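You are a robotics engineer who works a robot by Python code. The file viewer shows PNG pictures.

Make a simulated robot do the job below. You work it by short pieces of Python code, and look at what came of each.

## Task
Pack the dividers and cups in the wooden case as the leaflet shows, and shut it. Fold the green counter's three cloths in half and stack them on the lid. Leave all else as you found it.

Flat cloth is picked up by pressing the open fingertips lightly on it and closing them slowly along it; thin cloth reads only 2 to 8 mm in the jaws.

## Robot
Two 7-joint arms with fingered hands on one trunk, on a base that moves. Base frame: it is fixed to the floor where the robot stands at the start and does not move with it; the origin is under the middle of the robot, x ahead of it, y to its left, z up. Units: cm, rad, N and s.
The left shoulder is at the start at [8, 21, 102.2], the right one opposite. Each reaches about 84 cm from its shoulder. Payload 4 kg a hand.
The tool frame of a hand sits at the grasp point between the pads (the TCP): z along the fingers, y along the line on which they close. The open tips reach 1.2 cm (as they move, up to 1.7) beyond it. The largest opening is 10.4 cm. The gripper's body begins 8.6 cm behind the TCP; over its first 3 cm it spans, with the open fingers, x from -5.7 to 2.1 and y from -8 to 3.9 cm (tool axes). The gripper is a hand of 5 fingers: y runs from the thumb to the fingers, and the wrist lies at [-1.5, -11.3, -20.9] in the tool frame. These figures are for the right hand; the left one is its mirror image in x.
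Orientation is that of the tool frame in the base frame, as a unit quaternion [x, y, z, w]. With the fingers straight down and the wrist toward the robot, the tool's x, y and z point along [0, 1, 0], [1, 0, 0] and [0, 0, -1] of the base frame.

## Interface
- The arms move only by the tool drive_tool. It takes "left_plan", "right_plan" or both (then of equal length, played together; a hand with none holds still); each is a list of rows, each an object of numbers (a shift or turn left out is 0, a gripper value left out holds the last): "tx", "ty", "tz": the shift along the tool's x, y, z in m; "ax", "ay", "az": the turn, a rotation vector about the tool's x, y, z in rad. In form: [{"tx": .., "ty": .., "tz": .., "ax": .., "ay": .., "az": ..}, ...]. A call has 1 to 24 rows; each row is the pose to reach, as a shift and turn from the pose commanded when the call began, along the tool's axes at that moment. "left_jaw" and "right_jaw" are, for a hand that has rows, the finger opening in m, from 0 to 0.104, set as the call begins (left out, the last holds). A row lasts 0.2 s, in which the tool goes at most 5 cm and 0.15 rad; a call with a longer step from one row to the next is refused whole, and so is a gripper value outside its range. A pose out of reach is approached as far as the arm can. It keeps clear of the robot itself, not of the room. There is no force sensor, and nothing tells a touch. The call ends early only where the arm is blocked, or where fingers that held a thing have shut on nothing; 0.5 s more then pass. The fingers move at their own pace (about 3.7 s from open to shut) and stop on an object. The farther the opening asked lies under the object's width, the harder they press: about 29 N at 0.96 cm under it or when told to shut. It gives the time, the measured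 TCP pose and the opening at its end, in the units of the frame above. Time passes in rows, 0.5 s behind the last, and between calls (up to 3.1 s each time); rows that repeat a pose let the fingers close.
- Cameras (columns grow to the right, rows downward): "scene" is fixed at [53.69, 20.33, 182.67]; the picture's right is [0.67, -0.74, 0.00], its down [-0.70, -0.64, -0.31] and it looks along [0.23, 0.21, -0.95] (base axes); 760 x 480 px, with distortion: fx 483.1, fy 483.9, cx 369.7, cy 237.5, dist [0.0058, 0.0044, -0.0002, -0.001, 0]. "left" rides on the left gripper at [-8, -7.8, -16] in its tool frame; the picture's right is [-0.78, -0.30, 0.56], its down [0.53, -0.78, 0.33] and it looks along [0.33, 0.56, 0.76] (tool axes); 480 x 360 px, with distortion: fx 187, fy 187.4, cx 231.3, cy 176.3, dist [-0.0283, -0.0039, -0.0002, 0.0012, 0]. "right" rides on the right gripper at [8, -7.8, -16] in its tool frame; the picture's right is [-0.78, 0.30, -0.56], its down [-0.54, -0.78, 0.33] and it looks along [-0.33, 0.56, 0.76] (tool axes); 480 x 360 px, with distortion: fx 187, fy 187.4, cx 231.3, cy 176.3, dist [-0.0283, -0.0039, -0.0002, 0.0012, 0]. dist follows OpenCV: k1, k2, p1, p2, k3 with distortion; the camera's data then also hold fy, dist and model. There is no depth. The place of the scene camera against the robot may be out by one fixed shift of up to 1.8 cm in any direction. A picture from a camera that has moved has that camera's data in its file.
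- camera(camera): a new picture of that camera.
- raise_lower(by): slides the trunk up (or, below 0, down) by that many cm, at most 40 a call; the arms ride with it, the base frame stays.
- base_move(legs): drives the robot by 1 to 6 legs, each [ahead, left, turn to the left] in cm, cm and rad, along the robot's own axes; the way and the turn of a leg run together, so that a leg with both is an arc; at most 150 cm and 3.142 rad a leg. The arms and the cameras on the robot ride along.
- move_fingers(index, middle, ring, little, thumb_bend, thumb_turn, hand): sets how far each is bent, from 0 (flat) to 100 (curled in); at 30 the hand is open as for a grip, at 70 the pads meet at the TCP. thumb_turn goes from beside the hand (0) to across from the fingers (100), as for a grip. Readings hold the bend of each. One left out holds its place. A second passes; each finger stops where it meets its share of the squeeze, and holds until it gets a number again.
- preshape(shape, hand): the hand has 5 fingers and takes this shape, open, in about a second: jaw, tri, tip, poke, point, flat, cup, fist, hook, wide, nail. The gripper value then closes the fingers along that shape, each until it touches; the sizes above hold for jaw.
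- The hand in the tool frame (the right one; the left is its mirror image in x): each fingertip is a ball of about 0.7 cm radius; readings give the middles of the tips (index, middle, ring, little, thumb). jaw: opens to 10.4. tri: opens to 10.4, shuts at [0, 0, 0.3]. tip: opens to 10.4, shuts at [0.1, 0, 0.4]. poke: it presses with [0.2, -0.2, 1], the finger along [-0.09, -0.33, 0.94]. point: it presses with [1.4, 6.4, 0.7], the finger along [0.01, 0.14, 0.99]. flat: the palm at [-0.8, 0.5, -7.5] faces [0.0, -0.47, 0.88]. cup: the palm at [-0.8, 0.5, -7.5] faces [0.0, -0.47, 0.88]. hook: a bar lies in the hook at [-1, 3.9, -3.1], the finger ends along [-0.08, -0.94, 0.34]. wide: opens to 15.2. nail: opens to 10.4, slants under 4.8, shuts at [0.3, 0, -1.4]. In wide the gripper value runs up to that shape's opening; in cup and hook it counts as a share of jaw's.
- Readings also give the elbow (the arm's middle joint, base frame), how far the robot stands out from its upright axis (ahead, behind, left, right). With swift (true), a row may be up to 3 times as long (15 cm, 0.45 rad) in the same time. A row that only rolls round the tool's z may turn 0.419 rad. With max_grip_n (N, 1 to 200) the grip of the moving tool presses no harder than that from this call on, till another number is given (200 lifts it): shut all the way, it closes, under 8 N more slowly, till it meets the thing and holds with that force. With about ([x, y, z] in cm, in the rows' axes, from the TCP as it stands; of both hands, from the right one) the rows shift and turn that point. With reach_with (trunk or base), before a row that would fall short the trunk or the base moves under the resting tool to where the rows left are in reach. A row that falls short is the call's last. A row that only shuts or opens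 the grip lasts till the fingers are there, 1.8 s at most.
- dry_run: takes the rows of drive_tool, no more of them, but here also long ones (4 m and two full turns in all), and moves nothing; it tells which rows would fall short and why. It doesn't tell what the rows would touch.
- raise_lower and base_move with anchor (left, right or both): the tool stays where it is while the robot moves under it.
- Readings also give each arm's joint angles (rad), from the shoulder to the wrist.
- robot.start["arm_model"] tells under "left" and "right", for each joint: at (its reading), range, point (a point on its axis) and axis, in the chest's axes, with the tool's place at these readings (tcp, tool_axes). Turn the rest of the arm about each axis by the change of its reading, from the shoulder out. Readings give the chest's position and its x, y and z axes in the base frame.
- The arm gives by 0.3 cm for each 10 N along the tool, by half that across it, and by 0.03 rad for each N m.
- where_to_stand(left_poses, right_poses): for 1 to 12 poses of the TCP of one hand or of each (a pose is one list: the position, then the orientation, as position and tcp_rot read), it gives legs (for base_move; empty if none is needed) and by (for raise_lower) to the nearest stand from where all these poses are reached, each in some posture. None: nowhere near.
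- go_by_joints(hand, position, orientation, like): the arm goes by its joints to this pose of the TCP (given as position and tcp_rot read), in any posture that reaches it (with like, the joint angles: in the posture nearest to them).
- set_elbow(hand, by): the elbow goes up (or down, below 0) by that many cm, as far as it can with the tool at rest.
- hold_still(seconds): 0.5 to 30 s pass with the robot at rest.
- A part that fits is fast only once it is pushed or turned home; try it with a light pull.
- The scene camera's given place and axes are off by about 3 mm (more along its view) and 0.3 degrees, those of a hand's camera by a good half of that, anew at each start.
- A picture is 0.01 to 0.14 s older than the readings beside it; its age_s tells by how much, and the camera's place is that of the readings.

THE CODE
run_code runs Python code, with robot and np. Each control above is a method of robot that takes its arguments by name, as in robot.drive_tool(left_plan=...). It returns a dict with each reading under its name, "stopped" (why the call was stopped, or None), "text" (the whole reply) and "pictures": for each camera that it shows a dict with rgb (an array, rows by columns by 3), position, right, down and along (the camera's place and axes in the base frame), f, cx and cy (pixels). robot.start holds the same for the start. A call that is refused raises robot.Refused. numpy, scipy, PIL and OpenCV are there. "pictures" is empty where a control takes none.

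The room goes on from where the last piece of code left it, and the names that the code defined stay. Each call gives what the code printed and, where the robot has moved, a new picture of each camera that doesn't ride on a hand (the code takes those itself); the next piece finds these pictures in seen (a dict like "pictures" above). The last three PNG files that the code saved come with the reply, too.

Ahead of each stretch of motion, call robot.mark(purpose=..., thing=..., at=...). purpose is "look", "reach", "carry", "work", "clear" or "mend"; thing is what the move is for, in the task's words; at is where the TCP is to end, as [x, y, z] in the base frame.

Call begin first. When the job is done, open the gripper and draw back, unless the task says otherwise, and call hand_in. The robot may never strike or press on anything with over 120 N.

Request:
begin()

```text
The code runs in /workdir/runs/start0.
time_s: 0.0
left_position: [38.5, 37.16, 91.51]
left_tcp_rot: [0.708, 0.706, -0.001, 0.0]
left_finger_gap: 10.37
left_shape: jaw
left_bend: [30.0, 30.0, 30.0, 30.0, 30.0, 97.0]
left_fingertips: [[-0.52, 5.85, 0.28], [1.12, 5.88, 0.41], [2.85, 6.01, 0.01], [4.32, 5.72, -1.84], [-0.01, -5.9, 0.26]]
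left_joint angles: [1.543, 1.29, -0.888, 2.044, 1.365, -1.693, 0.309]
left_elbow: [7.3, 49.5, 92.7]
right_position: [49.35, -1.65, 94.45]
right_tcp_rot: [0.708, 0.707, -0.001, 0.0]
right_finger_gap: 10.37
right_shape: jaw
right_bend: [30.0, 30.0, 30.0, 30.0, 30.0, 97.0]
right_fingertips: [[0.6, 5.77, 0.33], [-1.07, 5.88, 0.4], [-2.82, 5.88, -0.05], [-4.3, 5.65, -1.88], [-0.02, -5.94, 0.23]]
right_joint angles: [0.319, 1.763, -1.25, 1.677, 1.159, -1.717, 1.279]
right_elbow: [35.5, -32.1, 107.3]
trunk travel left (down, up): [-39.7, 44.3]
robot x, y, heading: [0.33, -0.09, 0.003]
stands out: [57.0, 27.0, 56.0, 38.0]
chest position: [0.23, 0.11, 102.16]
chest axes: [[1.0, 0.0, -0.0022], [0.0, 1.0, -0.0011], [0.0022, 0.0011, 1.0]]
at 0 s; pictures: scene
```

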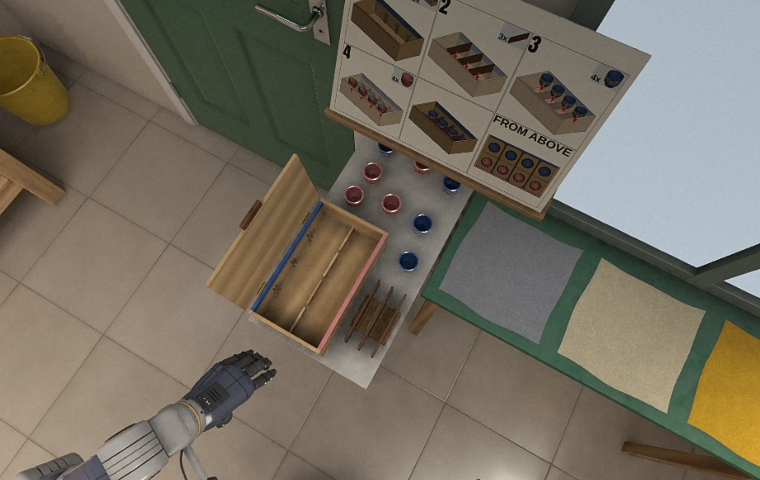

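```python
import cv2, json
from PIL import Image
print(robot.start.keys())
for k,v in robot.start.items():
    if k!='pictures': print(k, v)
P={}
for c in ['scene','left','right']:
    r=robot.camera(camera=c)
    P[c]=r['pictures'][c]
    print({k:v for k,v in P[c].items() if k!='rgb'})
def save(img,name,s=1,box=None):
    im=Image.fromarray(img)
    if box: im=im.crop(box)
    im=im.resize((int(im.width*s),int(im.height*s)),Image.BICUBIC)
    im.save(name)
save(P['scene']['rgb'],'s1.png',4,(320,0,660,230))
save(P['left']['rgb'],'l.png',2)
save(P['right']['rgb'],'r.png',2)
```

```text
dict_keys(['stopped', 'text', 'time_s', 'left_position', 'left_tcp_rot', 'left_finger_gap', 'left_shape', 'left_bend', 'left_fingertips', 'left_joint angles', 'left_elbow', 'right_position', 'right_tcp_rot', 'right_finger_gap', 'right_shape', 'right_bend', 'right_fingertips', 'right_joint angles', 'right_elbow', 'trunk travel left (down, up)', 'robot x, y, heading', 'stands out', 'chest position', 'chest axes', 'pictures', 'arm_model'])
stopped None
text time_s: 0.0
left_position: [38.5, 37.16, 91.51]
left_tcp_rot: [0.708, 0.706, -0.001, 0.0]
left_finger_gap: 10.37
left_shape: jaw
left_bend: [30.0, 30.0, 30.0, 30.0, 30.0, 97.0]
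left_fingertips: [[-0.52, 5.85, 0.28], [1.12, 5.88, 0.41], [2.85, 6.01, 0.01], [4.32, 5.72, -1.84], [-0.01, -5.9, 0.26]]
left_joint angles: [1.543, 1.29, -0.888, 2.044, 1.365, -1.693, 0.309]
left_elbow: [7.3, 49.5, 92.7]
right_position: [49.35, -1.65, 94.45]
right_tcp_rot: [0.708, 0.707, -0.001, 0.0]
right_finger_gap: 10.37
right_shape: jaw
right_bend: [30.0, 30.0, 30.0, 30.0, 30.0, 97.0]
right_fingertips: [[0.6, 5.77, 0.33], [-1.07, 5.88, 0.4], [-2.82, 5.88, -0.05], [-4.3, 5.65, -1.88], [-0.02, -5.94, 0.23]]
right_joint angles: [0.319, 1.763, -1.25, 1.677, 1.159, -1.717, 1.279]
right_elbow: [35.5, -32.1, 107.3]
trunk travel left (down, up): [-39.7, 44.3]
robot x, y, heading: [0.33, -0.09, 0.003]
stands out: [57.0, 27.0, 56.0, 38.0]
chest position: [0.23, 0.11, 102.16]
chest axes: [[1.0, 0.0, -0.0022], [0.0, 1.0, -0.0011], [0.0022, 0.0011, 1.0]]
time_s 0.0
left_position [38.5, 37.16, 91.51]
left_tcp_rot [0.708, 0.706, -0.001, 0.0]
left_finger_gap 10.37
left_shape jaw
left_bend [30.0, 30.0, 30.0, 30.0, 30.0, 97.0]
left_fingertips [[-0.52, 5.85, 0.28], [1.12, 5.88, 0.41], [2.85, 6.01, 0.01], [4.32, 5.72, -1.84], [-0.01, -5.9, 0.26]]
left_joint angles [1.543, 1.29, -0.888, 2.044, 1.365, -1.693, 0.309]
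left_elbow [7.3, 49.5, 92.7]
right_position [49.35, -1.65, 94.45]
right_tcp_rot [0.708, 0.707, -0.001, 0.0]
right_finger_gap 10.37
right_shape jaw
right_bend [30.0, 30.0, 30.0, 30.0, 30.0, 97.0]
right_fingertips [[0.6, 5.77, 0.33], [-1.07, 5.88, 0.4], [-2.82, 5.88, -0.05], [-4.3, 5.65, -1.88], [-0.02, -5.94, 0.23]]
right_joint angles [0.319, 1.763, -1.25, 1.677, 1.159, -1.717, 1.279]
right_elbow [35.5, -32.1, 107.3]
trunk travel left (down, up) [-39.7, 44.3]
robot x, y, heading [0.33, -0.09, 0.003]
stands out [57.0, 27.0, 56.0, 38.0]
chest position [0.23, 0.11, 102.16]
chest axes [[1.0, 0.0, -0.0022], [0.0, 1.0, -0.0011], [0.0022, 0.0011, 1.0]]
arm_model {'left': {'at': [1.54235, 1.2905, -0.88767, 2.04448, 1.36467, -1.69245, 0.30875], 'range': [[-1.8675, 1.8675], [-1.15192, 2.16421], [-2.56563, 2.56563], [0.03491, 2.56563], [-2.86234, 2.86234], [-2.00713, 2.00713], [-3.00197, 3.00197]], 'point': [[7.76, 20.88, 7.05], [7.77, 20.89, 0.05], [8.02, 29.54, -2.43], [7.05, 49.42, -9.43], [12.82, 44.66, -3.09], [26.7, 38.47, 10.52], [30.93, 38.47, 4.93]], 'axis': [[-0.0022, -0.0011, 1.0], [0.9996, -0.0284, 0.0022], [-0.0279, -0.9609, 0.2755], [0.6265, -0.2316, -0.7442], [-0.6804, 0.3032, -0.6672], [-0.2439, -0.9522, -0.184], [-0.6034, 0.0005, 0.7975]], 'slides': [False, False, False, False, False, False, False], 'tcp': [38.09, 36.96, -10.39], 'tool_axes': [[0.0016, 1.0, 0.0006], [1.0, -0.0016, 0.0019], [0.0019, 0.0006, -1.0]]}, 'right': {'at': [0.31905, 1.76331, -1.24966, 1.67726, 1.15925, -1.71723, 1.2795], 'range': [[-1.8675, 1.8675], [-1.15192, 2.16421], [-2.56563, 2.56563], [0.03491, 2.56563], [-2.86234, 2.86234], [-2.00713, 2.00713], [-3.00197, 3.00197]], 'point': [[7.76, -21.12, 7.0], [7.77, -21.11, 0.0], [16.16, -23.88, 1.74], [35.24, -32.19, 5.18], [34.67, -22.68, 7.5],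 [37.51, -3.36, 13.4], [41.74, -3.35, 7.82]], 'axis': [[0.0022, 0.0011, -1.0], [-0.3136, -0.9496, -0.0017], [0.9316, -0.308, 0.1931], [-0.2735, -0.2438, 0.9305], [0.1391, 0.9471, 0.2891], [0.7629, -0.2886, 0.5785], [0.6043, 0.0003, -0.7967]], 'slides': [False, False, False, False, False, False, False], 'tcp': [48.92, -1.84, -7.49], 'tool_axes': [[0.0009, 1.0, 0.0011], [1.0, -0.0009, 0.0031], [0.0031, 0.0011, -1.0]]}}
{'position': array([ 53.69,  20.33, 182.67]), 'right': array([ 0.6743, -0.7384,  0.    ]), 'down': array([-0.7011, -0.6402, -0.3141]), 'along': array([ 0.232 ,  0.2118, -0.9494]), 'f': 483.1, 'cx': 369.7, 'cy': 237.5, 'fy': 483.9, 'dist': array([ 0.0058,  0.0044, -0.0002, -0.001 ,  0.    ]), 'model': 'radial', 'age_s': 0.056}
{'position': array([ 30.77,  29.17, 107.49]), 'right': array([-0.2999, -0.7767, -0.5539]), 'down': array([-0.7765,  0.5361, -0.3313]), 'along': array([ 0.5542,  0.3307, -0.7638]), 'f': 187.0, 'cx': 231.3, 'cy': 176.3, 'fy': 187.4, 'dist': array([-0.0283, -0.0039, -0.0002,  0.0012,  0.    ]), 'model': 'radial', 'age_s': 0.023}
{'position': array([ 41.57,   6.38, 110.51]), 'right': array([ 0.2955, -0.7756,  0.5578]), 'down': array([-0.7787, -0.5338, -0.3298]), 'along': array([ 0.5536, -0.3369, -0.7616]), 'f': 187.0, 'cx': 231.3, 'cy': 176.3, 'fy': 187.4, 'dist': array([-0.0283, -0.0039, -0.0002,  0.0012,  0.    ]), 'model': 'radial', 'age_s': 0.035}
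at 0 s; pictures: s1.png, l.png, r.png
```

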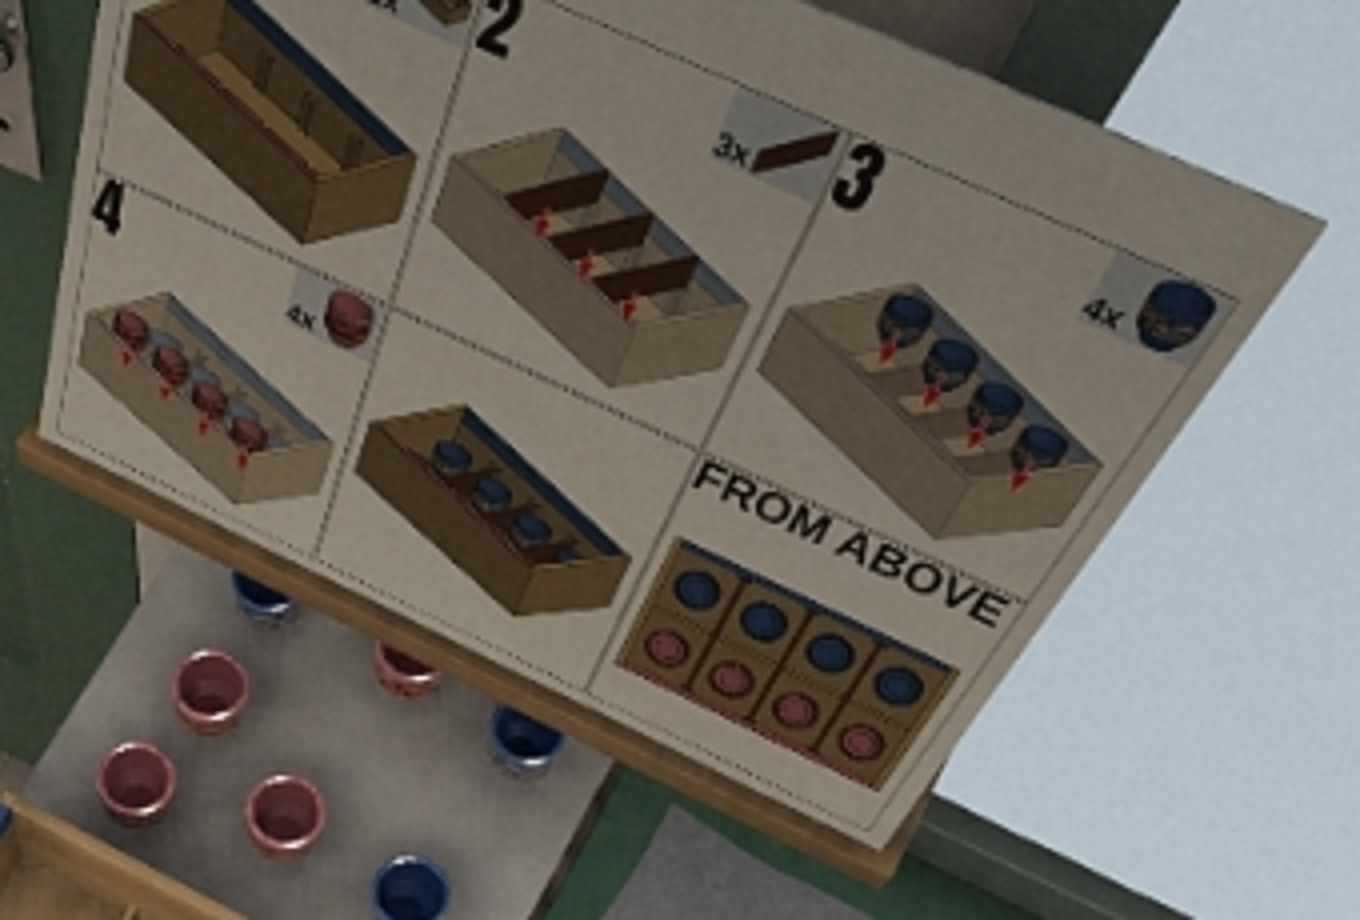

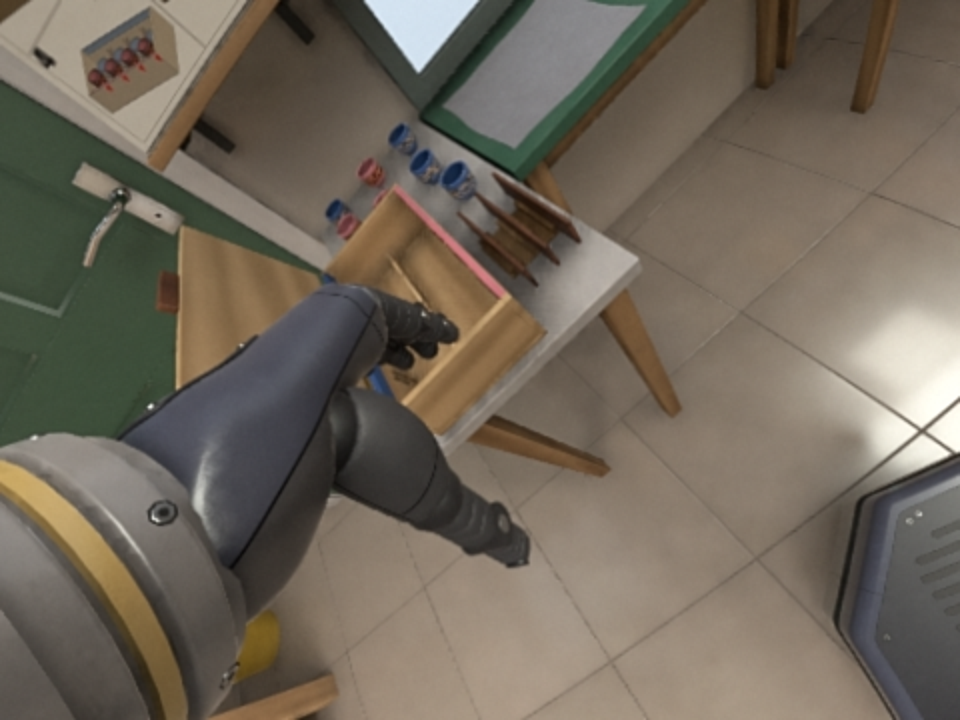

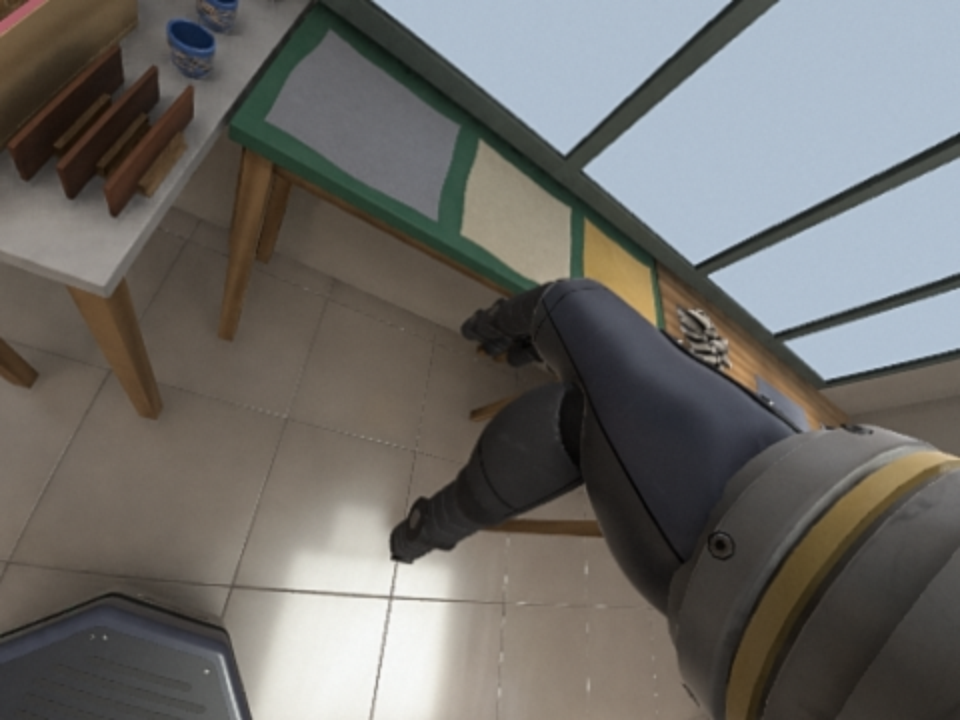

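```python
save(P['scene']['rgb'],'s1.png',5,(195,140,435,400))
save(P['left']['rgb'],'l.png',6,(150,50,330,230))
save(P['right']['rgb'],'r.png',6,(0,0,180,160))
```

```text
at 0 s; pictures: s1.png, l.png, r.png
```

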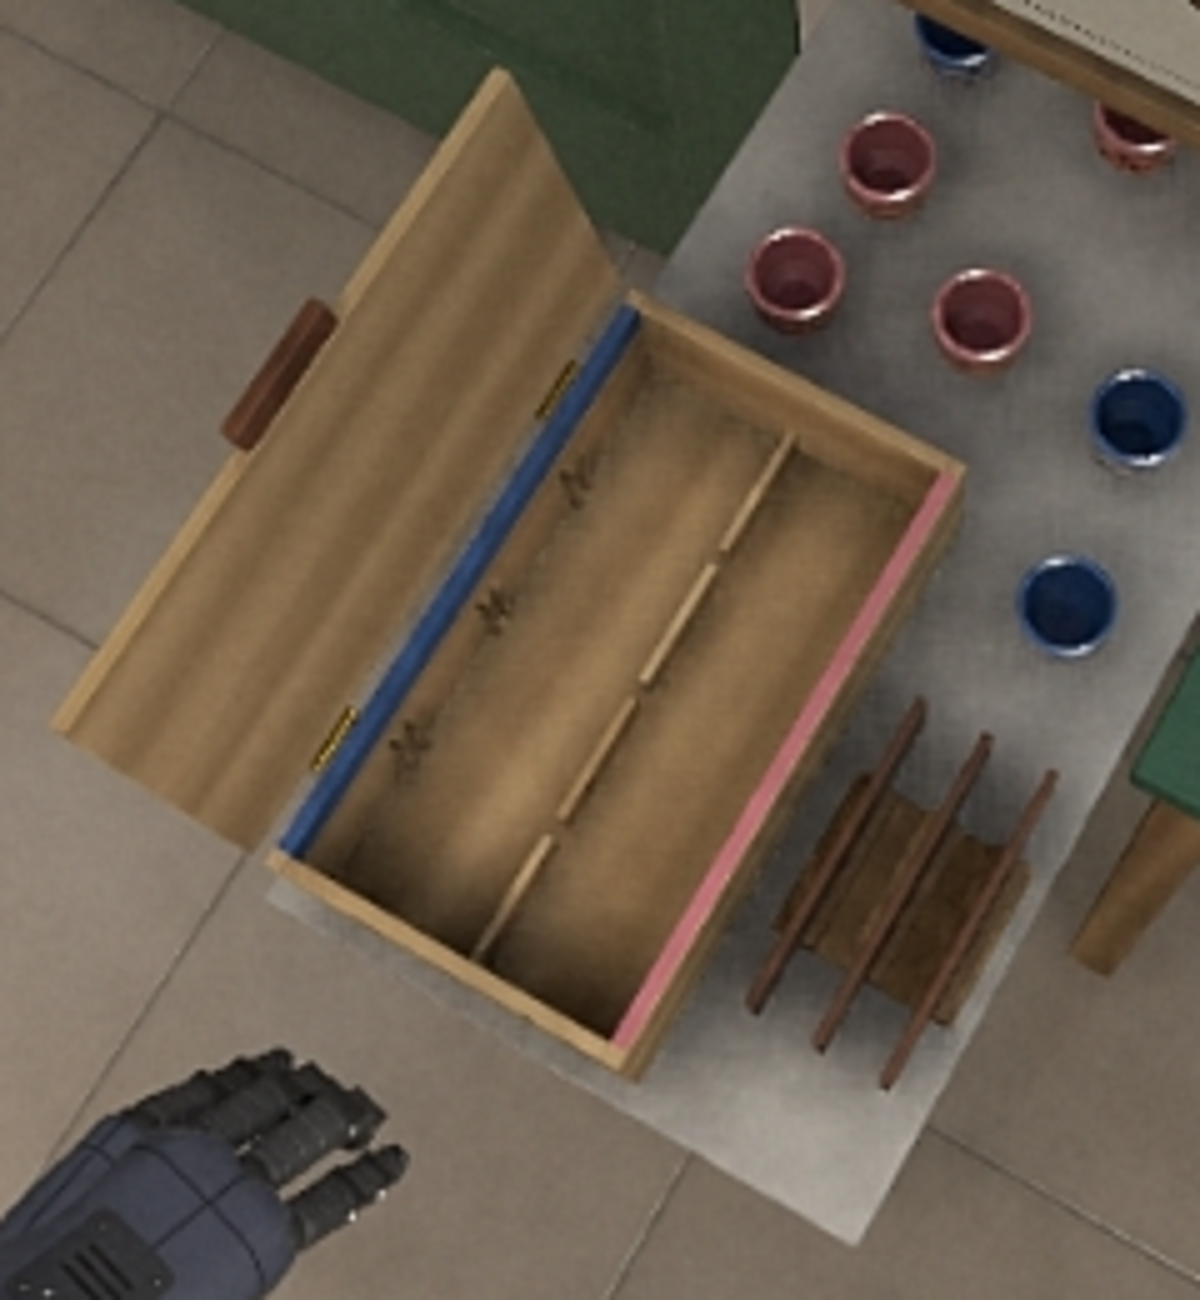

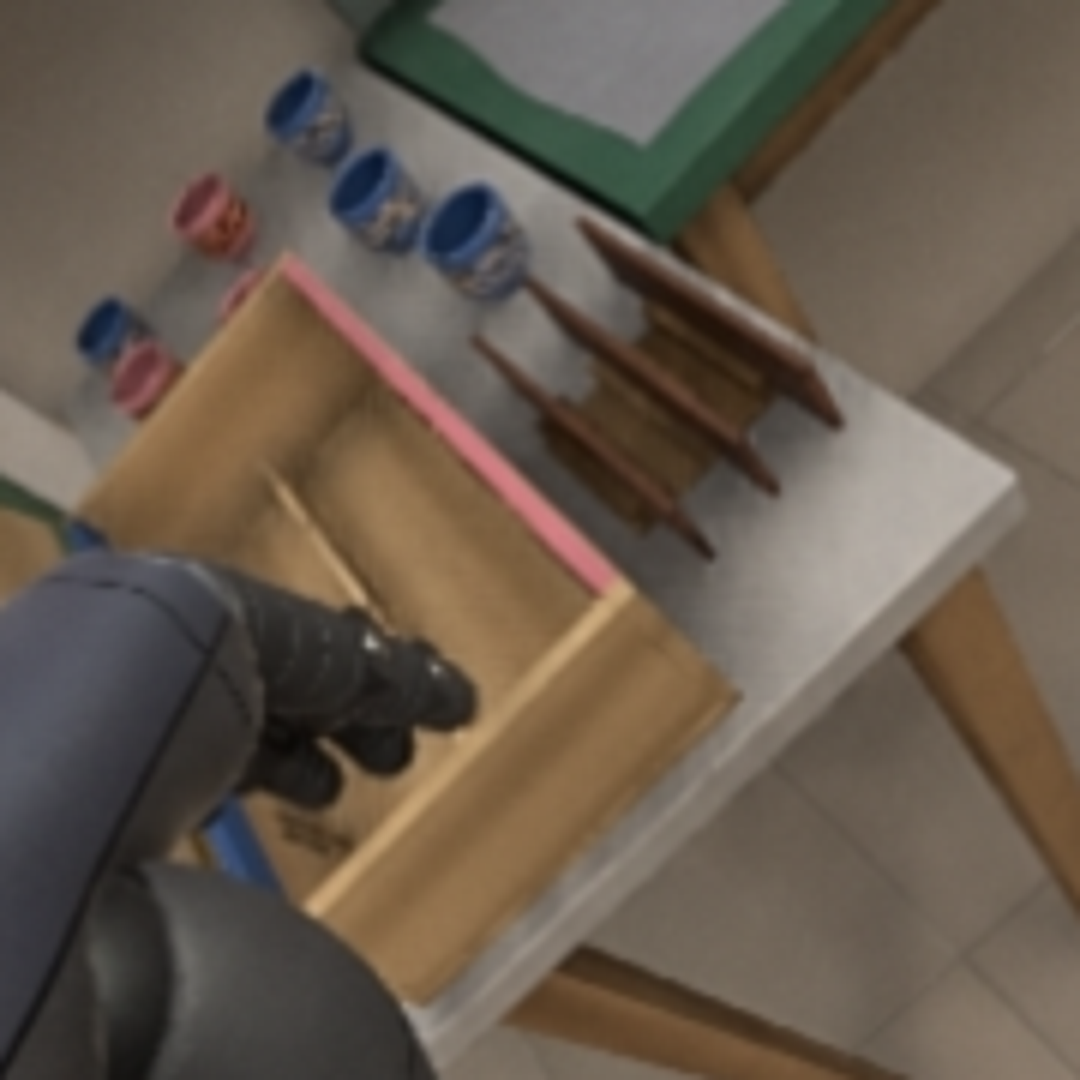

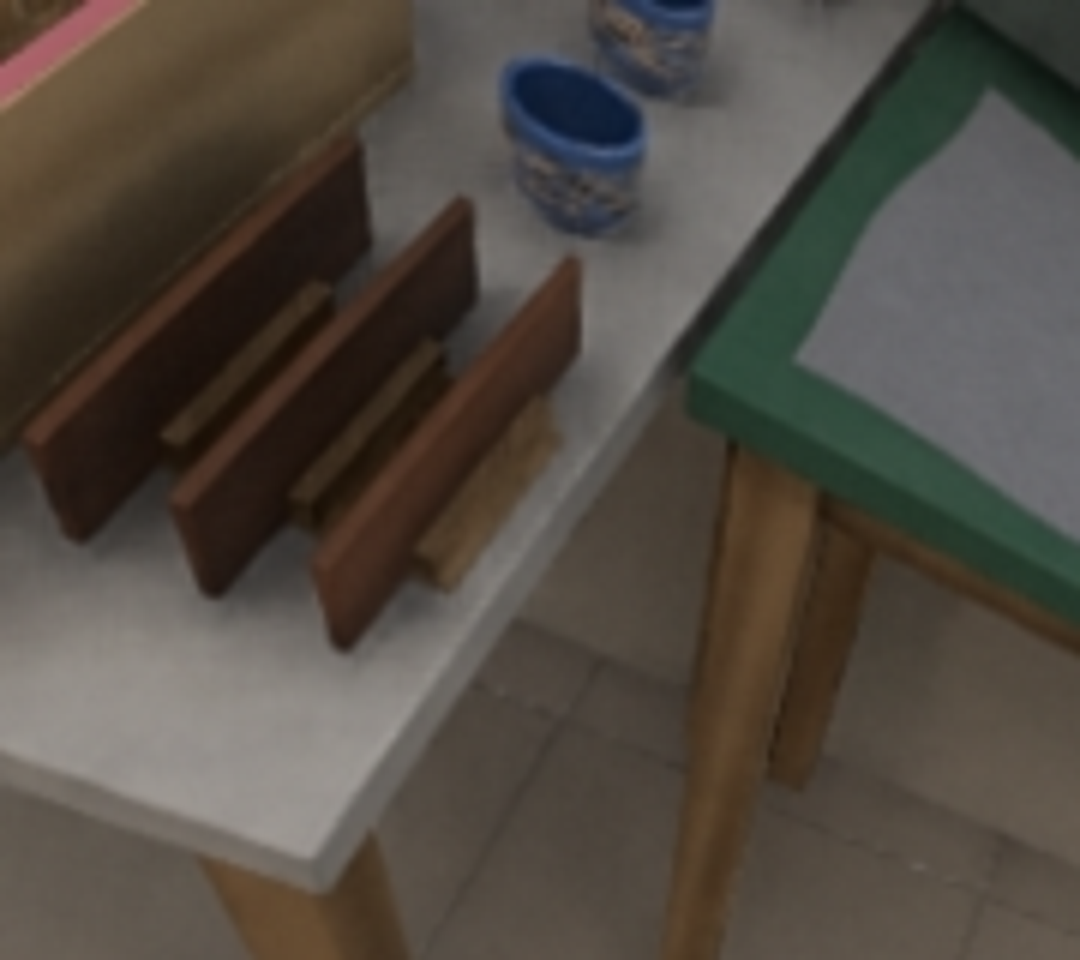

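```python
from scipy.spatial.transform import Rotation as Rot
from scipy.optimize import least_squares
np.set_printoptions(precision=2,suppress=True,linewidth=160)
def K(c): return np.array([[c['f'],0,c['cx']],[0,c['fy'],c['cy']],[0,0,1.]])
def Rc(c): return np.array([c['right'],c['down'],c['along']])
def ray(c,uv):
    x=cv2.undistortPoints(np.array([[uv]],float),K(c),np.array(c['dist']))[0,0]
    d=Rc(c).T@np.array([x[0],x[1],1.]); return d/np.linalg.norm(d)
def proj(c,p):
    p=np.atleast_2d(np.array(p,float))
    q=(p-c['position'])@Rc(c).T
    uv,_=cv2.projectPoints(q,np.zeros(3),np.zeros(3),K(c),np.array(c['dist']))
    uv=uv[:,0]; uv[q[:,2]<=0]=np.nan
    return uv if len(uv)>1 else uv[0]
def onz(c,uv,z):
    d=ray(c,uv); return c['position']+d*(z-c['position'][2])/d[2]
def tri(obs):
    A=np.zeros((3,3));b=np.zeros(3)
    for c,uv in obs:
        d=ray(c,uv);M=np.eye(3)-np.outer(d,d);A+=M;b+=M@c['position']
    p=np.linalg.solve(A,b)
    return p,[np.round(proj(c,p)-np.array(uv),1) for c,uv in obs]
def cr(x0,y0,s): return lambda X,Y:(x0+X/s-0.5,y0+Y/s-0.5)
S=cr(195,140,5);L=cr(150,50,6);R=cr(0,0,6)
P0=dict(P)
pts={
'tablecorner':(S(857,1244),L(1015,475),R(315,862)),
'd3near':(S(886,1086),L(842,422),R(322,567)),
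'd3far':(S(1053,772),L(582,220),R(573,260)),
'd2near':(S(819,1047),L(778,492),R(180,500)),
'd2far':(S(987,735),L(530,282),R(463,200)),
'd1near':(S(753,1008),L(712,556),R(33,440)),
'd1far':(S(921,700),L(476,338),R(352,135)),
'green':(S(1132,775),L(650,215),R(692,370)),
'cupB':(S(1067,605),L(459,225),R(574,110)),
'caseNR':(S(622,1068),L(634,590),None),
'caseFR':(S(965,465),L(286,253),None),
'caseNL':(S(268,862),L(303,910),None),
}
for k,v in pts.items():
    obs=[(P[c],uv) for c,uv in zip(['scene','left','right'],v) if uv]
    print(k,tri(obs), tri(obs[1:]) if len(obs)>2 else '')
```

```text
tablecorner (array([54.27, 22.57, 71.56]), [array([-2.,  0.]), array([-0.1, -0.4]), array([3. , 0.1])]) (array([53.87, 22.69, 72.03]), [array([-0., -0.]), array([-0.,  0.])])
d3near (array([59.86, 26.31, 74.23]), [array([-3.2, -0.5]), array([-3.8, -3.8]), array([3. , 7.3])]) (array([59.33, 26.52, 74.7 ]), [array([-4.2, -3. ]), array([-1.1,  6.6])])
d3far (array([74.98, 29.65, 75.98]), [array([-2.,  0.]), array([-0.6, -0.2]), array([2.8, 1.3])]) (array([74.03, 29.58, 76.64]), [array([-0.4, -0.3]), array([-0. ,  0.6])])
d2near (array([59.02, 29.56, 74.4 ]), [array([-3.3, -0.1]), array([-4.5, -4.2]), array([3.3, 8.5])]) (array([58.43, 29.69, 74.93]), [array([-4.7, -3.4]), array([-1.3,  7.8])])
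d2far (array([74.24, 32.95, 75.88]), [array([-2.1,  0.1]), array([-0.7, -0.3]), array([3.1, 1.6])]) (array([73.28, 32.82, 76.55]), [array([-0.5, -0.4]), array([-0. ,  0.9])])
d1near (array([58.22, 32.78, 74.52]), [array([-3.3,  0.3]), array([-4.4, -3.9]), array([4. , 8.3])]) (array([57.53, 32.79, 75.15]), [array([-4.4, -3.2]), array([-1.1,  7.7])])
d1far (array([73.43, 36.18, 76.07]), [array([-1.9,  0.1]), array([-0.6, -0.4]), array([2.8, 1.6])]) (array([72.65, 36.03, 76.61]), [array([-0.5, -0.3]), array([0. , 0.9])])
green (array([78.29, 27.14, 71.45]), [array([-1.7,  0.2]), array([-1.1, -0.2]), array([2.3, 1.5])]) (array([77.18, 27.06, 72.29]), [array([-0.7, -0.5]), array([-0.1,  1. ])])
cupB (array([81.34, 34.36, 75.72]), [array([-2.1, -0.2]), array([-0.1, -0.2]), array([2.5, 1. ])]) (array([80.42, 34.27, 76.27]), [array([-0.1, -0.1]), array([0. , 0.2])])
caseNR (array([53.05, 34.23, 79.92]), [array([-0.8, -0.7]), array([ 0.9, -0.6])]) 
caseFR (array([82.29, 41.26, 80.12]), [array([-0.7, -0.5]), array([ 0.6, -0.5])]) 
caseNL (array([49.49, 50.2 , 80.42]), [array([4.1, 1. ]), array([-2.8,  3.2])])
at 0 s; pictures: none, as the robot has not moved
```

```python
import copy
L2=cr(0,0,2);R2=cr(0,0,2);S1=cr(320,0,4);S0=cr(0,0,1)
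pts['d3near']=(S(886,1086),None,R(322,567))
pts['d2near']=(S(819,1047),None,R(180,500))
pts['d1near']=(S(753,1008),None,R(33,440))
pts.pop('caseNL')
pts['ledgeL']=(S1(20,455),L2(156,168),None)
pts['clothA']=((440,289),L(645,145),R(795,358))
pts['clothB']=((537.5,343),L2(646,6),R2(438,221))
pts['clothC']=((486,202),L2(442,105),R(990,90))
pts['clothD']=((584,250),None,R2(462,126))
pts['lidF']=(S(500,70),L2(183,227),None)
def adj(c,x):
    c=dict(c);c['position']=c['position']+x[:3]
    r=Rot.from_rotvec(x[3:6])
    for k in('right','down','along'):c[k]=r.apply(c[k])
    return c
names=list(pts)
def cams(x): return [adj(P0[c],x[6*i:6*i+6]) for i,c in enumerate(['scene','left','right'])]
def res(x):
    cs=cams(x);r=[]
    for j,n in enumerate(names):
        p=x[18+3*j:21+3*j]
        for c,uv in zip(cs,pts[n]):
            if uv: r+=list((proj(c,p)-uv)/0.5)
    r+=list(x[:3]/1.0)+list(x[3:6]/0.004)+list(x[6:9]/0.15)+list(x[9:12]/0.003)+list(x[12:15]/0.15)+list(x[15:18]/0.003)
    return np.array(r)
x0=np.concatenate([np.zeros(18)]+[tri([(P0[c],uv) for c,uv in zip(['scene','left','right'],pts[n]) if uv])[0] for n in names])
sol=least_squares(res,x0,loss='soft_l1');x=sol.x
np.set_printoptions(precision=3)
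print(x[:18].reshape(3,6),sol.cost)
np.set_printoptions(precision=2)
cs=cams(x)
for j,n in enumerate(names):
    p=x[18+3*j:21+3*j];print(n,p,[np.round(proj(c,p)-uv,1) for c,uv in zip(cs,pts[n]) if uv])
SC=cs[0]
for uv in [(958,455),(862,495),(840,620),(900,720)]: print('baseL',onz(P0['left'],L2(*uv),25),onz(P0['left'],L2(*uv),15))
for uv in [(0,635),(110,595),(225,625),(250,715)]: print('baseR',onz(P0['right'],L2(*uv),25),onz(P0['right'],L2(*uv),15))
for uv in [(675,413),(605,472)]: print('legs L',onz(P0['left'],L2(*uv),0))
for uv in [(150,417),(30,385),(228,338),(265,260),(475,420)]: print('legs R',onz(P0['right'],L2(*uv),0))
```

```text
[[-0.325  0.468 -1.06   0.001  0.002 -0.   ]
 [-0.031  0.045  0.087  0.    -0.001  0.001]
 [ 0.038 -0.057 -0.064 -0.001 -0.    -0.001]] 11.270544514977788
tablecorner [54.06 22.71 71.73] [array([0.1, 0.2]), array([0.1, 0.2]), array([ 0. , -0.3])]
d3near [59.57 26.07 76.48] [array([ 0.1, -0. ]), array([-0.,  0.])]
d3far [74.49 29.7  76.32] [array([-0. ,  0.1]), array([-0.3,  0.1]), array([0.1, 0. ])]
d2near [58.85 29.24 76.69] [array([ 0.2, -0. ]), array([-0.1,  0. ])]
d2far [73.77 33.   76.22] [array([-0.2,  0.1]), array([-0.5, -0. ]), array([0.2, 0.1])]
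d1near [58.11 32.47 76.54] [array([-0.1,  0. ]), array([ 0., -0.])]
d1far [73.   36.18 76.37] [array([0.1, 0. ]), array([-0.3, -0.1]), array([-0.1,  0.2])]
green [77.75 27.25 71.91] [array([0.2, 0.2]), array([-1., -0.]), array([-0.1,  0.2])]
cupB [80.77 34.34 76.04] [array([-0.1, -0.1]), array([0.3, 0. ]), array([ 0.1, -0.1])]
caseNR [52.59 34.37 80.58] [array([-0.2, -0.2]), array([ 0.2, -0.1])]
caseFR [81.35 41.27 80.73] [array([-0.2, -0.1]), array([ 0.2, -0.1])]
ledgeL [ 85.14  61.56 102.12] [array([-0.1, -0. ]), array([ 0.1, -0.1])]
clothA [81.39 25.24 72.31] [array([-1.8, -0.4]), array([ 0.2, -0.3]), array([0.2, 0.2])]
clothB [86.86  1.06 72.27] [array([ 0.1, -0. ]), array([ 0.1, -0.1]), array([-0.2, -0. ])]
clothC [105.67  30.28  72.59] [array([0.4, 0.1]), array([0.6, 0.3]), array([-0.3, -0.6])]
clothD [111.71   5.78  72.29] [array([-0.1, -0.1]), array([0.2, 0.1])]
lidF [76.54 61.69 97.92] [array([0.4, 0.1]), array([-0.3,  0.4])]
baseL [25.75 -1.78 25.  ] [25.15 -5.53 15.  ]
baseL [26.05 11.59 25.  ] [25.48  9.46 15.  ]
baseL [12.71 24.42 25.  ] [10.53 23.84 15.  ]
baseL [-0.2  24.85 25.  ] [-3.95 24.32 15.  ]
baseR [17.49 20.15 25.  ] [14.68 21.76 15.  ]
baseR [26.54 10.56 25.  ] [24.78 11.04 15.  ]
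baseR [27.55 -7.52 25.  ] [25.91 -9.14 15.  ]
baseR [ 16.85 -18.17  25.  ] [ 13.96 -21.04  15.  ]
legs L [55.35 26.68  0.  ]
legs L [50.01 49.66  0.  ]
legs R [55.46 26.7   0.  ]
legs R [50.65 48.94  0.  ]
legs R [81.35 24.53  0.  ]
legs R [108.38  30.67  -0.  ]
legs R [ 99.99 -56.26   0.  ]
at 0 s; pictures: none, as the robot has not moved
```

```python
XS=x[:6].copy()
ang=np.arctan2(41.27-34.37,81.35-52.59);print(ang,np.degrees(ang))
U=np.array([np.cos(ang),np.sin(ang),0]);V=np.array([-np.sin(ang),np.cos(ang),0]);Z=np.array([0,0,1.])
O=np.array([54.06,22.71,0])
def W(u,v,z): return O+u*U+v*V+z*Z
def T(p): p=np.array(p)-O; return np.array([p@U,p@V,p[2]])
def ortho(c,z,ur,vr,s=25,grid=2,name=None):
    # picture: up = +u, left = +v
    us=np.arange(ur[1],ur[0],-1/s);vs=np.arange(vr[1],vr[0],-1/s)
    uu,vv=np.meshgrid(us,vs,indexing='ij')
    p=O+uu[...,None]*U+vv[...,None]*V+z*Z
    q=(p-c['position'])@Rc(c).T
    xn=q[...,0]/q[...,2];yn=q[...,1]/q[...,2];r2=xn**2+yn**2
    k1,k2,p1,p2,k3=c['dist'];f=1+k1*r2+k2*r2**2
    xd=xn*f+2*p1*xn*yn+p2*(r2+2*xn**2);yd=yn*f+p1*(r2+2*yn**2)+2*p2*xn*yn
    mx=(xd*c['f']+c['cx']).astype('f4');my=(yd*c['fy']+c['cy']).astype('f4')
    bad=(q[...,2]<=0)|(r2>3.5);mx[bad]=-9
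    im=cv2.remap(c['rgb'],mx,my,cv2.INTER_CUBIC)
    if grid:
        ov=im.copy()
        for u in np.arange(np.ceil(ur[0]/grid)*grid,ur[1],grid):
            y=int(round((ur[1]-u)*s));cv2.line(ov,(0,y),(im.shape[1],y),(0,255,255),1);cv2.putText(im,'%g'%u,(2,y-2),0,0.45,(255,255,0),1);cv2.putText(ov,'%g'%u,(2,y-2),0,0.45,(255,255,0),1)
        for v in np.arange(np.ceil(vr[0]/grid)*grid,vr[1],grid):
            X=int(round((vr[1]-v)*s));cv2.line(ov,(X,0),(X,im.shape[0]),(0,255,255),1);cv2.putText(im,'%g'%v,(X+2,12),0,0.45,(255,255,0),1);cv2.putText(ov,'%g'%v,(X+2,12),0,0.45,(255,255,0),1)
        im=cv2.addWeighted(im,0.8,ov,0.2,0)
    if name: Image.fromarray(im).save(name)
    return im
for j,n in enumerate(names): print(n,T(x[18+3*j:21+3*j]))
print('ledgeR',T(onz(SC,S1(882,885),102.1)))
print('board top right', [T(onz(SC,(651,55),z)) for z in(120,125,130,135)])
print('scene cam',T(SC['position']))
ortho(SC,76.2,(0,60),(-4,36),20,2,'a.png')
ortho(SC,80.6,(-2,36),(6,34),30,2,'b.png')
ortho(SC,72.2,(15,60),(-90,5),14,5,'c.png');
```

```text
0.23546607488199528 13.491212309249732
tablecorner [ 0.   -0.   71.73]
d3near [ 6.14  1.98 76.48]
d3far [21.49  2.04 76.32]
d2near [ 6.18  5.23 76.69]
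d2far [21.57  5.41 76.22]
d1near [ 6.21  8.55 76.54]
d1far [21.56  8.68 76.37]
green [24.1  -1.11 71.91]
cupB [28.68  5.07 76.04]
caseNR [ 1.29 11.68 80.58]
caseFR [30.86 11.68 80.73]
ledgeL [ 39.29  30.53 102.12]
clothA [27.17 -3.92 72.31]
clothB [ 26.84 -28.7   72.27]
clothC [51.95 -4.68 72.59]
clothD [ 52.11 -29.91  72.29]
lidF [30.95 32.66 97.92]
ledgeR [ 38.91 -13.56 102.1 ]
board top right [array([ 63.05, -15.28, 120.  ]), array([ 57.84, -14.18, 125.  ]), array([ 52.64, -13.08, 130.  ]), array([ 47.43, -11.98, 135.  ])]
scene cam [ -1.12  -1.7  181.61]
at 0 s; pictures: a.png, b.png, c.png
```

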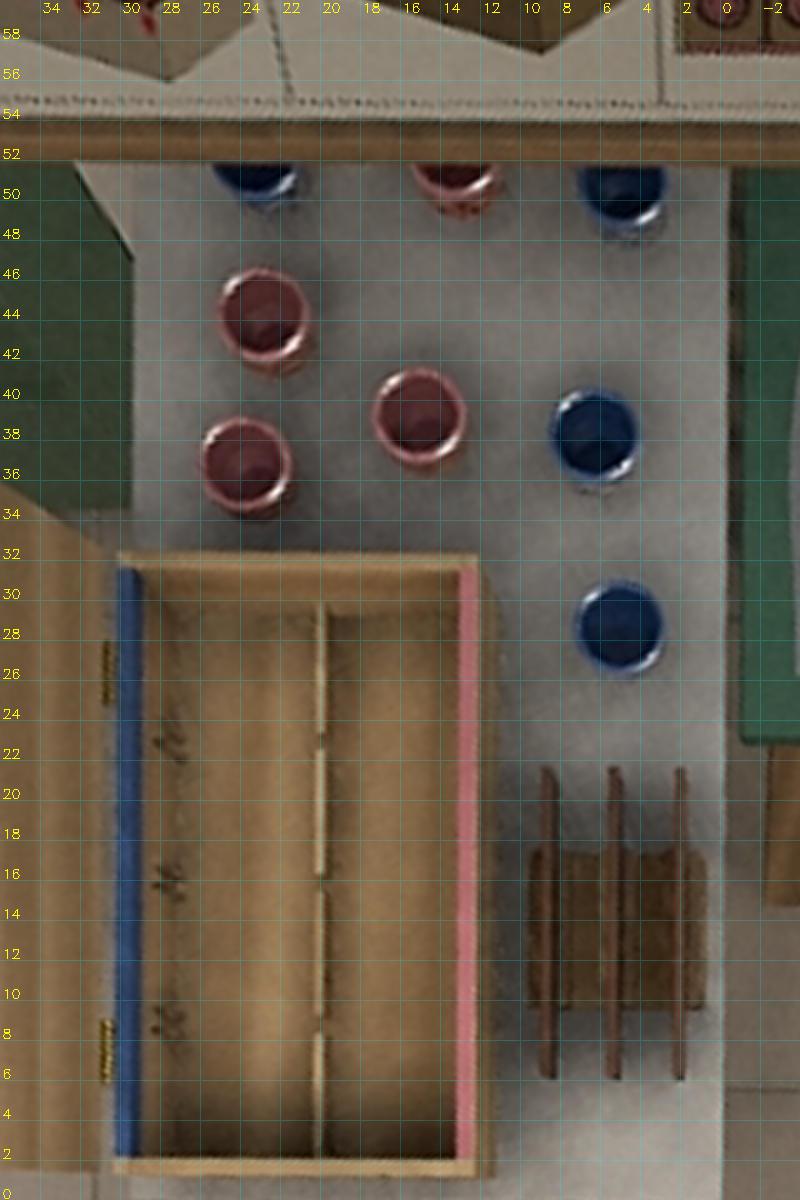

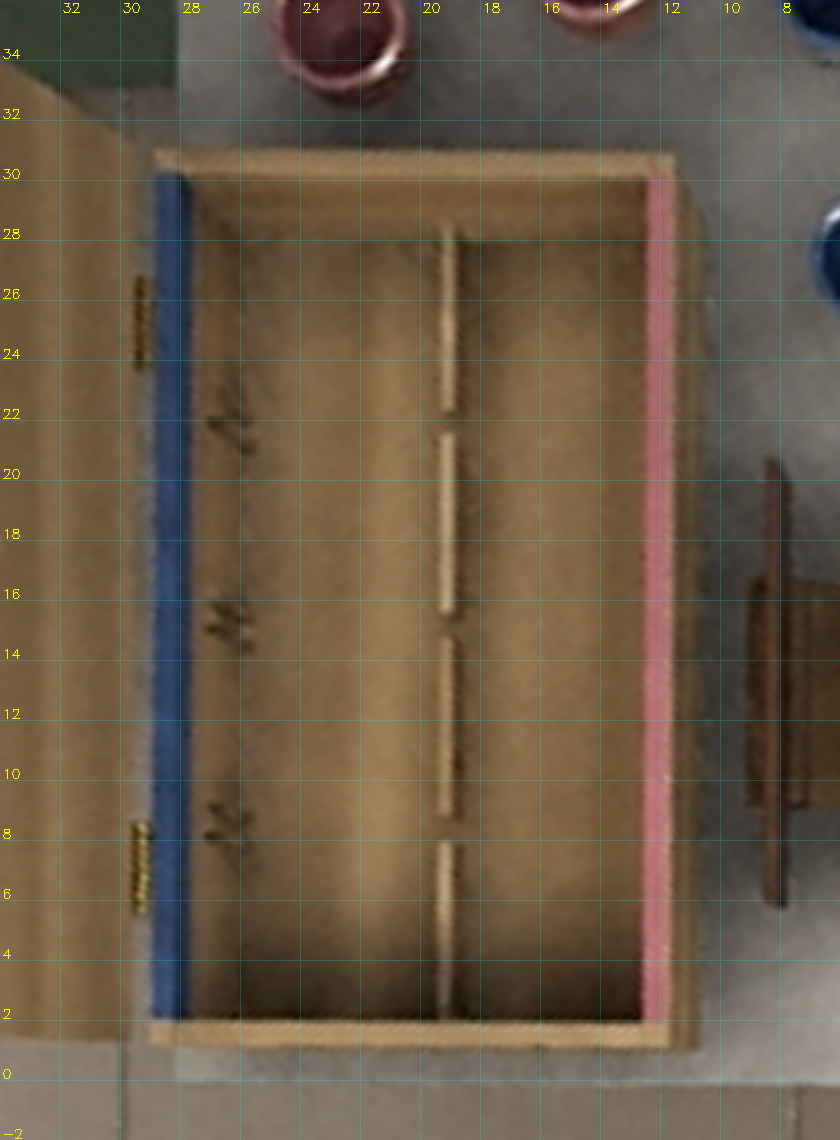

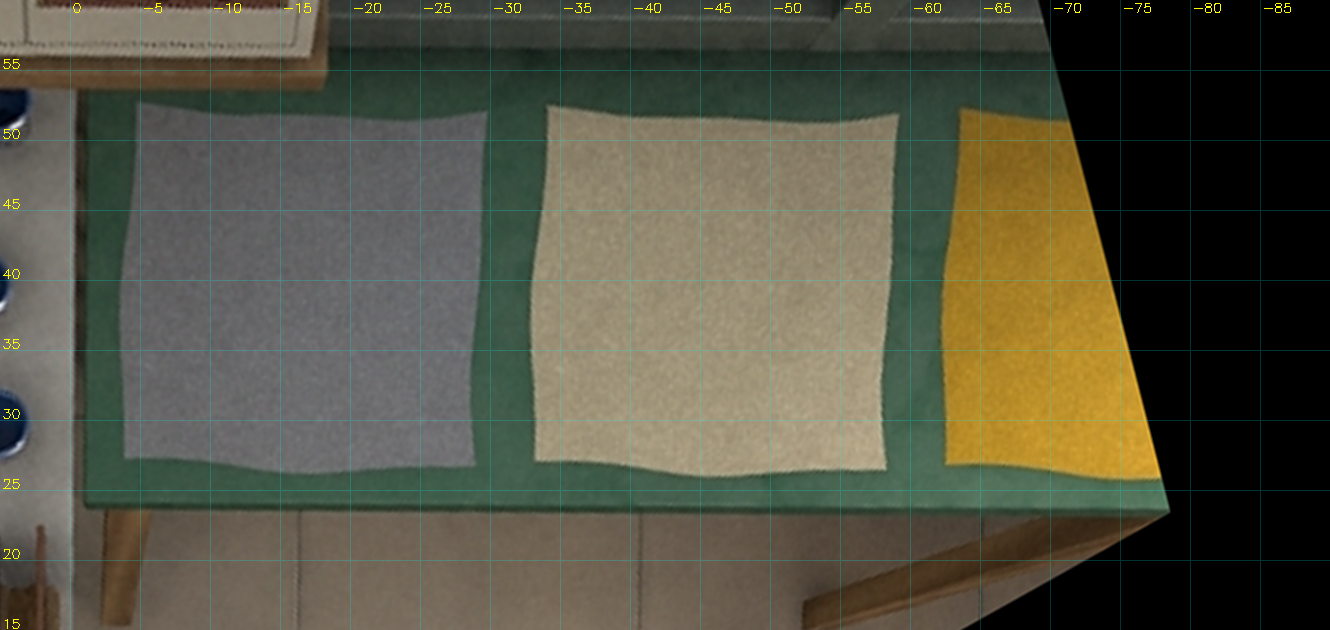

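```python
from scipy.spatial.transform import Slerp
AM=robot.start['arm_model']
def fk(h,q):
    m=AM[h];pts_=[np.array(p,float) for p in m['point']]
    Rm=np.eye(3);t=np.zeros(3);J=[]
    for i in range(7):
        a=np.array(m['axis'][i]);a=a/np.linalg.norm(a);p=pts_[i]
        J.append(Rm@p+t)
        r=Rot.from_rotvec(a*(q[i]-m['at'][i])).as_matrix()
        t=Rm@(p-r@p)+t;Rm=Rm@r
    return Rm@np.array(m['tcp'])+t,Rm@np.array(m['tool_axes']).T,J
def ik(h,stand,p,Rt,q0=None):
    # stand = (u,v,heading rel. table,chest z)
    Rb=Rot.from_euler('z',ang+stand[2]).as_matrix();pb=W(stand[0],stand[1],stand[3])
    pl=Rb.T@(p-pb);Rl=Rb.T@Rt.as_matrix()
    rg=np.array(AM[h]['range']);q0=np.array(AM[h]['at']) if q0 is None else q0
    mid=rg.mean(1);hw=(rg[:,1]-rg[:,0])/2
    def f(q):
        a,b,_=fk(h,q)
        return np.r_[(a-pl),30*Rot.from_matrix(b.T@Rl).as_rotvec(),0.15*((q-mid)/hw)**3,0.02*(q-q0)]
    s=least_squares(f,np.clip(q0,rg[:,0]+.02,rg[:,1]-.02),bounds=(rg[:,0],rg[:,1]))
    J=fk(h,s.x)[2]
    return np.linalg.norm(s.fun[:6]),s.x,T(Rb@J[3]+pb),(hw-abs(s.x-mid)).min()
RA=Rot.from_matrix(np.array([V,U,-Z]).T)
def ori(yaw=0,pitch=0,roll=0):
    # yaw (deg) about vertical from 'fingers toward +u'; pitch>0 tips the tool z toward tool +y (wrist lower); roll about tool y
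    return Rot.from_euler('z',yaw,degrees=True)*RA*Rot.from_euler('x',-pitch,degrees=True)*Rot.from_euler('y',roll,degrees=True)
print(T(O+ori(0,20).apply([0,0,1])))
print('wood table',T(onz(SC,(62,193),72)),T(onz(SC,(62,193),45)),'bucket',T(onz(SC,(60,110),0)))
tests=[('d3',(13.85,2,75.5),ori(90)),('d1',(13.85,8.6,75.5),ori(90)),('d1up',(13.85,8.6,87),ori(90)),('s1',(9,20.3,76),ori(0)),('s1up',(9,20.3,86),ori(0)),('s3',(23,20.3,76),ori(0)),
('cnear',(5.5,22,77),ori(90)),('b2',(36,6.6,76),ori(0)),('b4',(50,23.6,76),ori(20,15)),('p4',(50,13.6,76),ori(10,15))]
for st in [(-38,14,0.17,102.2),(-38,14,0.17,110),(-33,18,0.3,108)]:
    print(st)
    for n,p,r in tests:
        e,q,el,mg=ik('right',st,W(*p),r);print('  ',n,round(e,2),q,el,round(mg,2))
```

```text
[ 0.34  0.   -0.94]
wood table [ 4.06 87.57 72.  ] [  5.33 109.56  45.  ] bucket [ 37.35 172.39   0.  ]
(-38, 14, 0.17, 102.2)
   d3 0.0 [ 0.97  1.21 -1.36  1.43  1.72 -1.37 -1.02] [ -8.59 -26.79  91.24] 0.64
   d1 0.0 [ 0.81  1.19 -1.34  1.43  1.65 -1.31 -0.88] [ -5.63 -23.52  90.71] 0.7
   d1up 0.0 [ 0.77  1.43 -1.2   1.43  1.82 -1.45 -0.75] [ -3.38 -23.76  97.34] 0.56
   s1 0.0 [ 0.28  1.49 -1.7   1.77  0.82 -1.55  1.72] [  2.76 -10.68  99.96] 0.46
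   s1up 0.0 [ 0.28  1.72 -1.52  1.78  1.09 -1.64  1.64] [  2.47 -10.88 106.67] 0.36
   s3 0.0 [ 0.25  1.33 -1.45  1.28  0.71 -1.38  1.23] [ 2.13 -9.66 95.  ] 0.63
   cnear 0.0 [ 0.54  1.19 -1.37  1.65  1.44 -1.18 -0.38] [ -1.56 -17.28  90.81] 0.83
   b2 0.0 [ 0.36  1.28 -1.16  0.87  0.7  -1.15  0.65] [  0.83 -12.77  92.74] 0.83
   b4 5.79 [-0.16  1.4  -0.98  0.03  0.93 -0.44  0.04] [ 1.58  2.48 96.1 ] 0.0
   p4 3.05 [-0.05  1.4  -0.98  0.03  0.84 -0.48  0.17] [ 2.29 -0.59 96.21] 0.0
(-38, 14, 0.17, 110)
   d3 0.0 [ 0.96  1.03 -1.4   1.35  1.59 -1.31 -1.14] [-10.18 -25.11  94.39] 0.7
   d1 0.0 [ 0.8   1.01 -1.37  1.35  1.51 -1.25 -1.  ] [ -7.6  -21.99  93.73] 0.76
   d1up 0.0 [ 0.8   1.27 -1.3   1.45  1.71 -1.35 -0.83] [ -4.83 -23.84 100.72] 0.66
   s1 0.0 [ 0.3   1.17 -1.71  1.69  0.51 -1.52  1.65] [  0.49 -11.09  98.61] 0.48
   s1up 0.0 [ 0.28  1.55 -1.67  1.78  0.89 -1.56  1.71] [  2.84 -10.7  109.56] 0.44
   s3 0.0 [ 0.22  1.09 -1.37  1.2   0.46 -1.3   1.18] [-0.43 -8.71 95.85] 0.71
   cnear 0.0 [ 0.56  0.97 -1.43  1.58  1.27 -1.12 -0.51] [ -4.64 -16.63  92.96] 0.88
   b2 0.0 [ 0.32  1.14 -1.13  0.77  0.59 -1.    0.64] [ -0.5  -11.38  96.62] 0.74
   b4 7.35 [-0.16  1.28 -1.    0.03  0.93 -0.32  0.07] [  0.73   2.17 100.57] 0.0
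   p4 4.6 [-0.05  1.28 -1.02  0.03  0.82 -0.35  0.23] [  1.38  -0.85 100.5 ] 0.0
(-33, 18, 0.3, 108)
   d3 0.0 [ 1.45  1.09 -1.56  1.65  1.67 -1.33 -1.14] [-10.27 -24.91  94.05] 0.42
   d1 0.0 [ 1.3   1.04 -1.54  1.7   1.56 -1.26 -0.96] [ -6.92 -22.62  92.76] 0.57
   d1up 0.0 [ 1.24  1.28 -1.33  1.77  1.78 -1.39 -0.78] [ -3.9  -24.08  99.08] 0.62
   s1 0.0 [ 0.55  1.32 -1.91  2.06  0.58 -1.62  1.92] [  8.55  -8.89 101.28] 0.39
   s1up 0.0 [ 0.53  1.68 -1.68  2.14  1.   -1.65  1.93] [  9.23  -8.58 111.47] 0.36
   s3 0.0 [ 0.63  1.17 -1.62  1.65  0.54 -1.42  1.38] [  6.23 -10.78  96.54] 0.59
   cnear 0.0 [ 1.    1.01 -1.63  1.96  1.25 -1.12 -0.37] [ -1.03 -17.76  92.22] 0.61
   b2 0.0 [ 0.83  1.07 -1.3   1.29  0.6  -1.16  0.73] [  2.24 -14.58  93.1 ] 0.85
   b4 0.0 [ 0.13  1.23 -0.97  0.29  0.8  -0.5   0.13] [ 8.46  3.19 96.94] 0.26
   p4 0.0 [ 0.39  1.14 -1.03  0.59  0.58 -0.62  0.41] [ 7.24 -4.1  94.58] 0.56
at 0 s; pictures: none, as the robot has not moved
```

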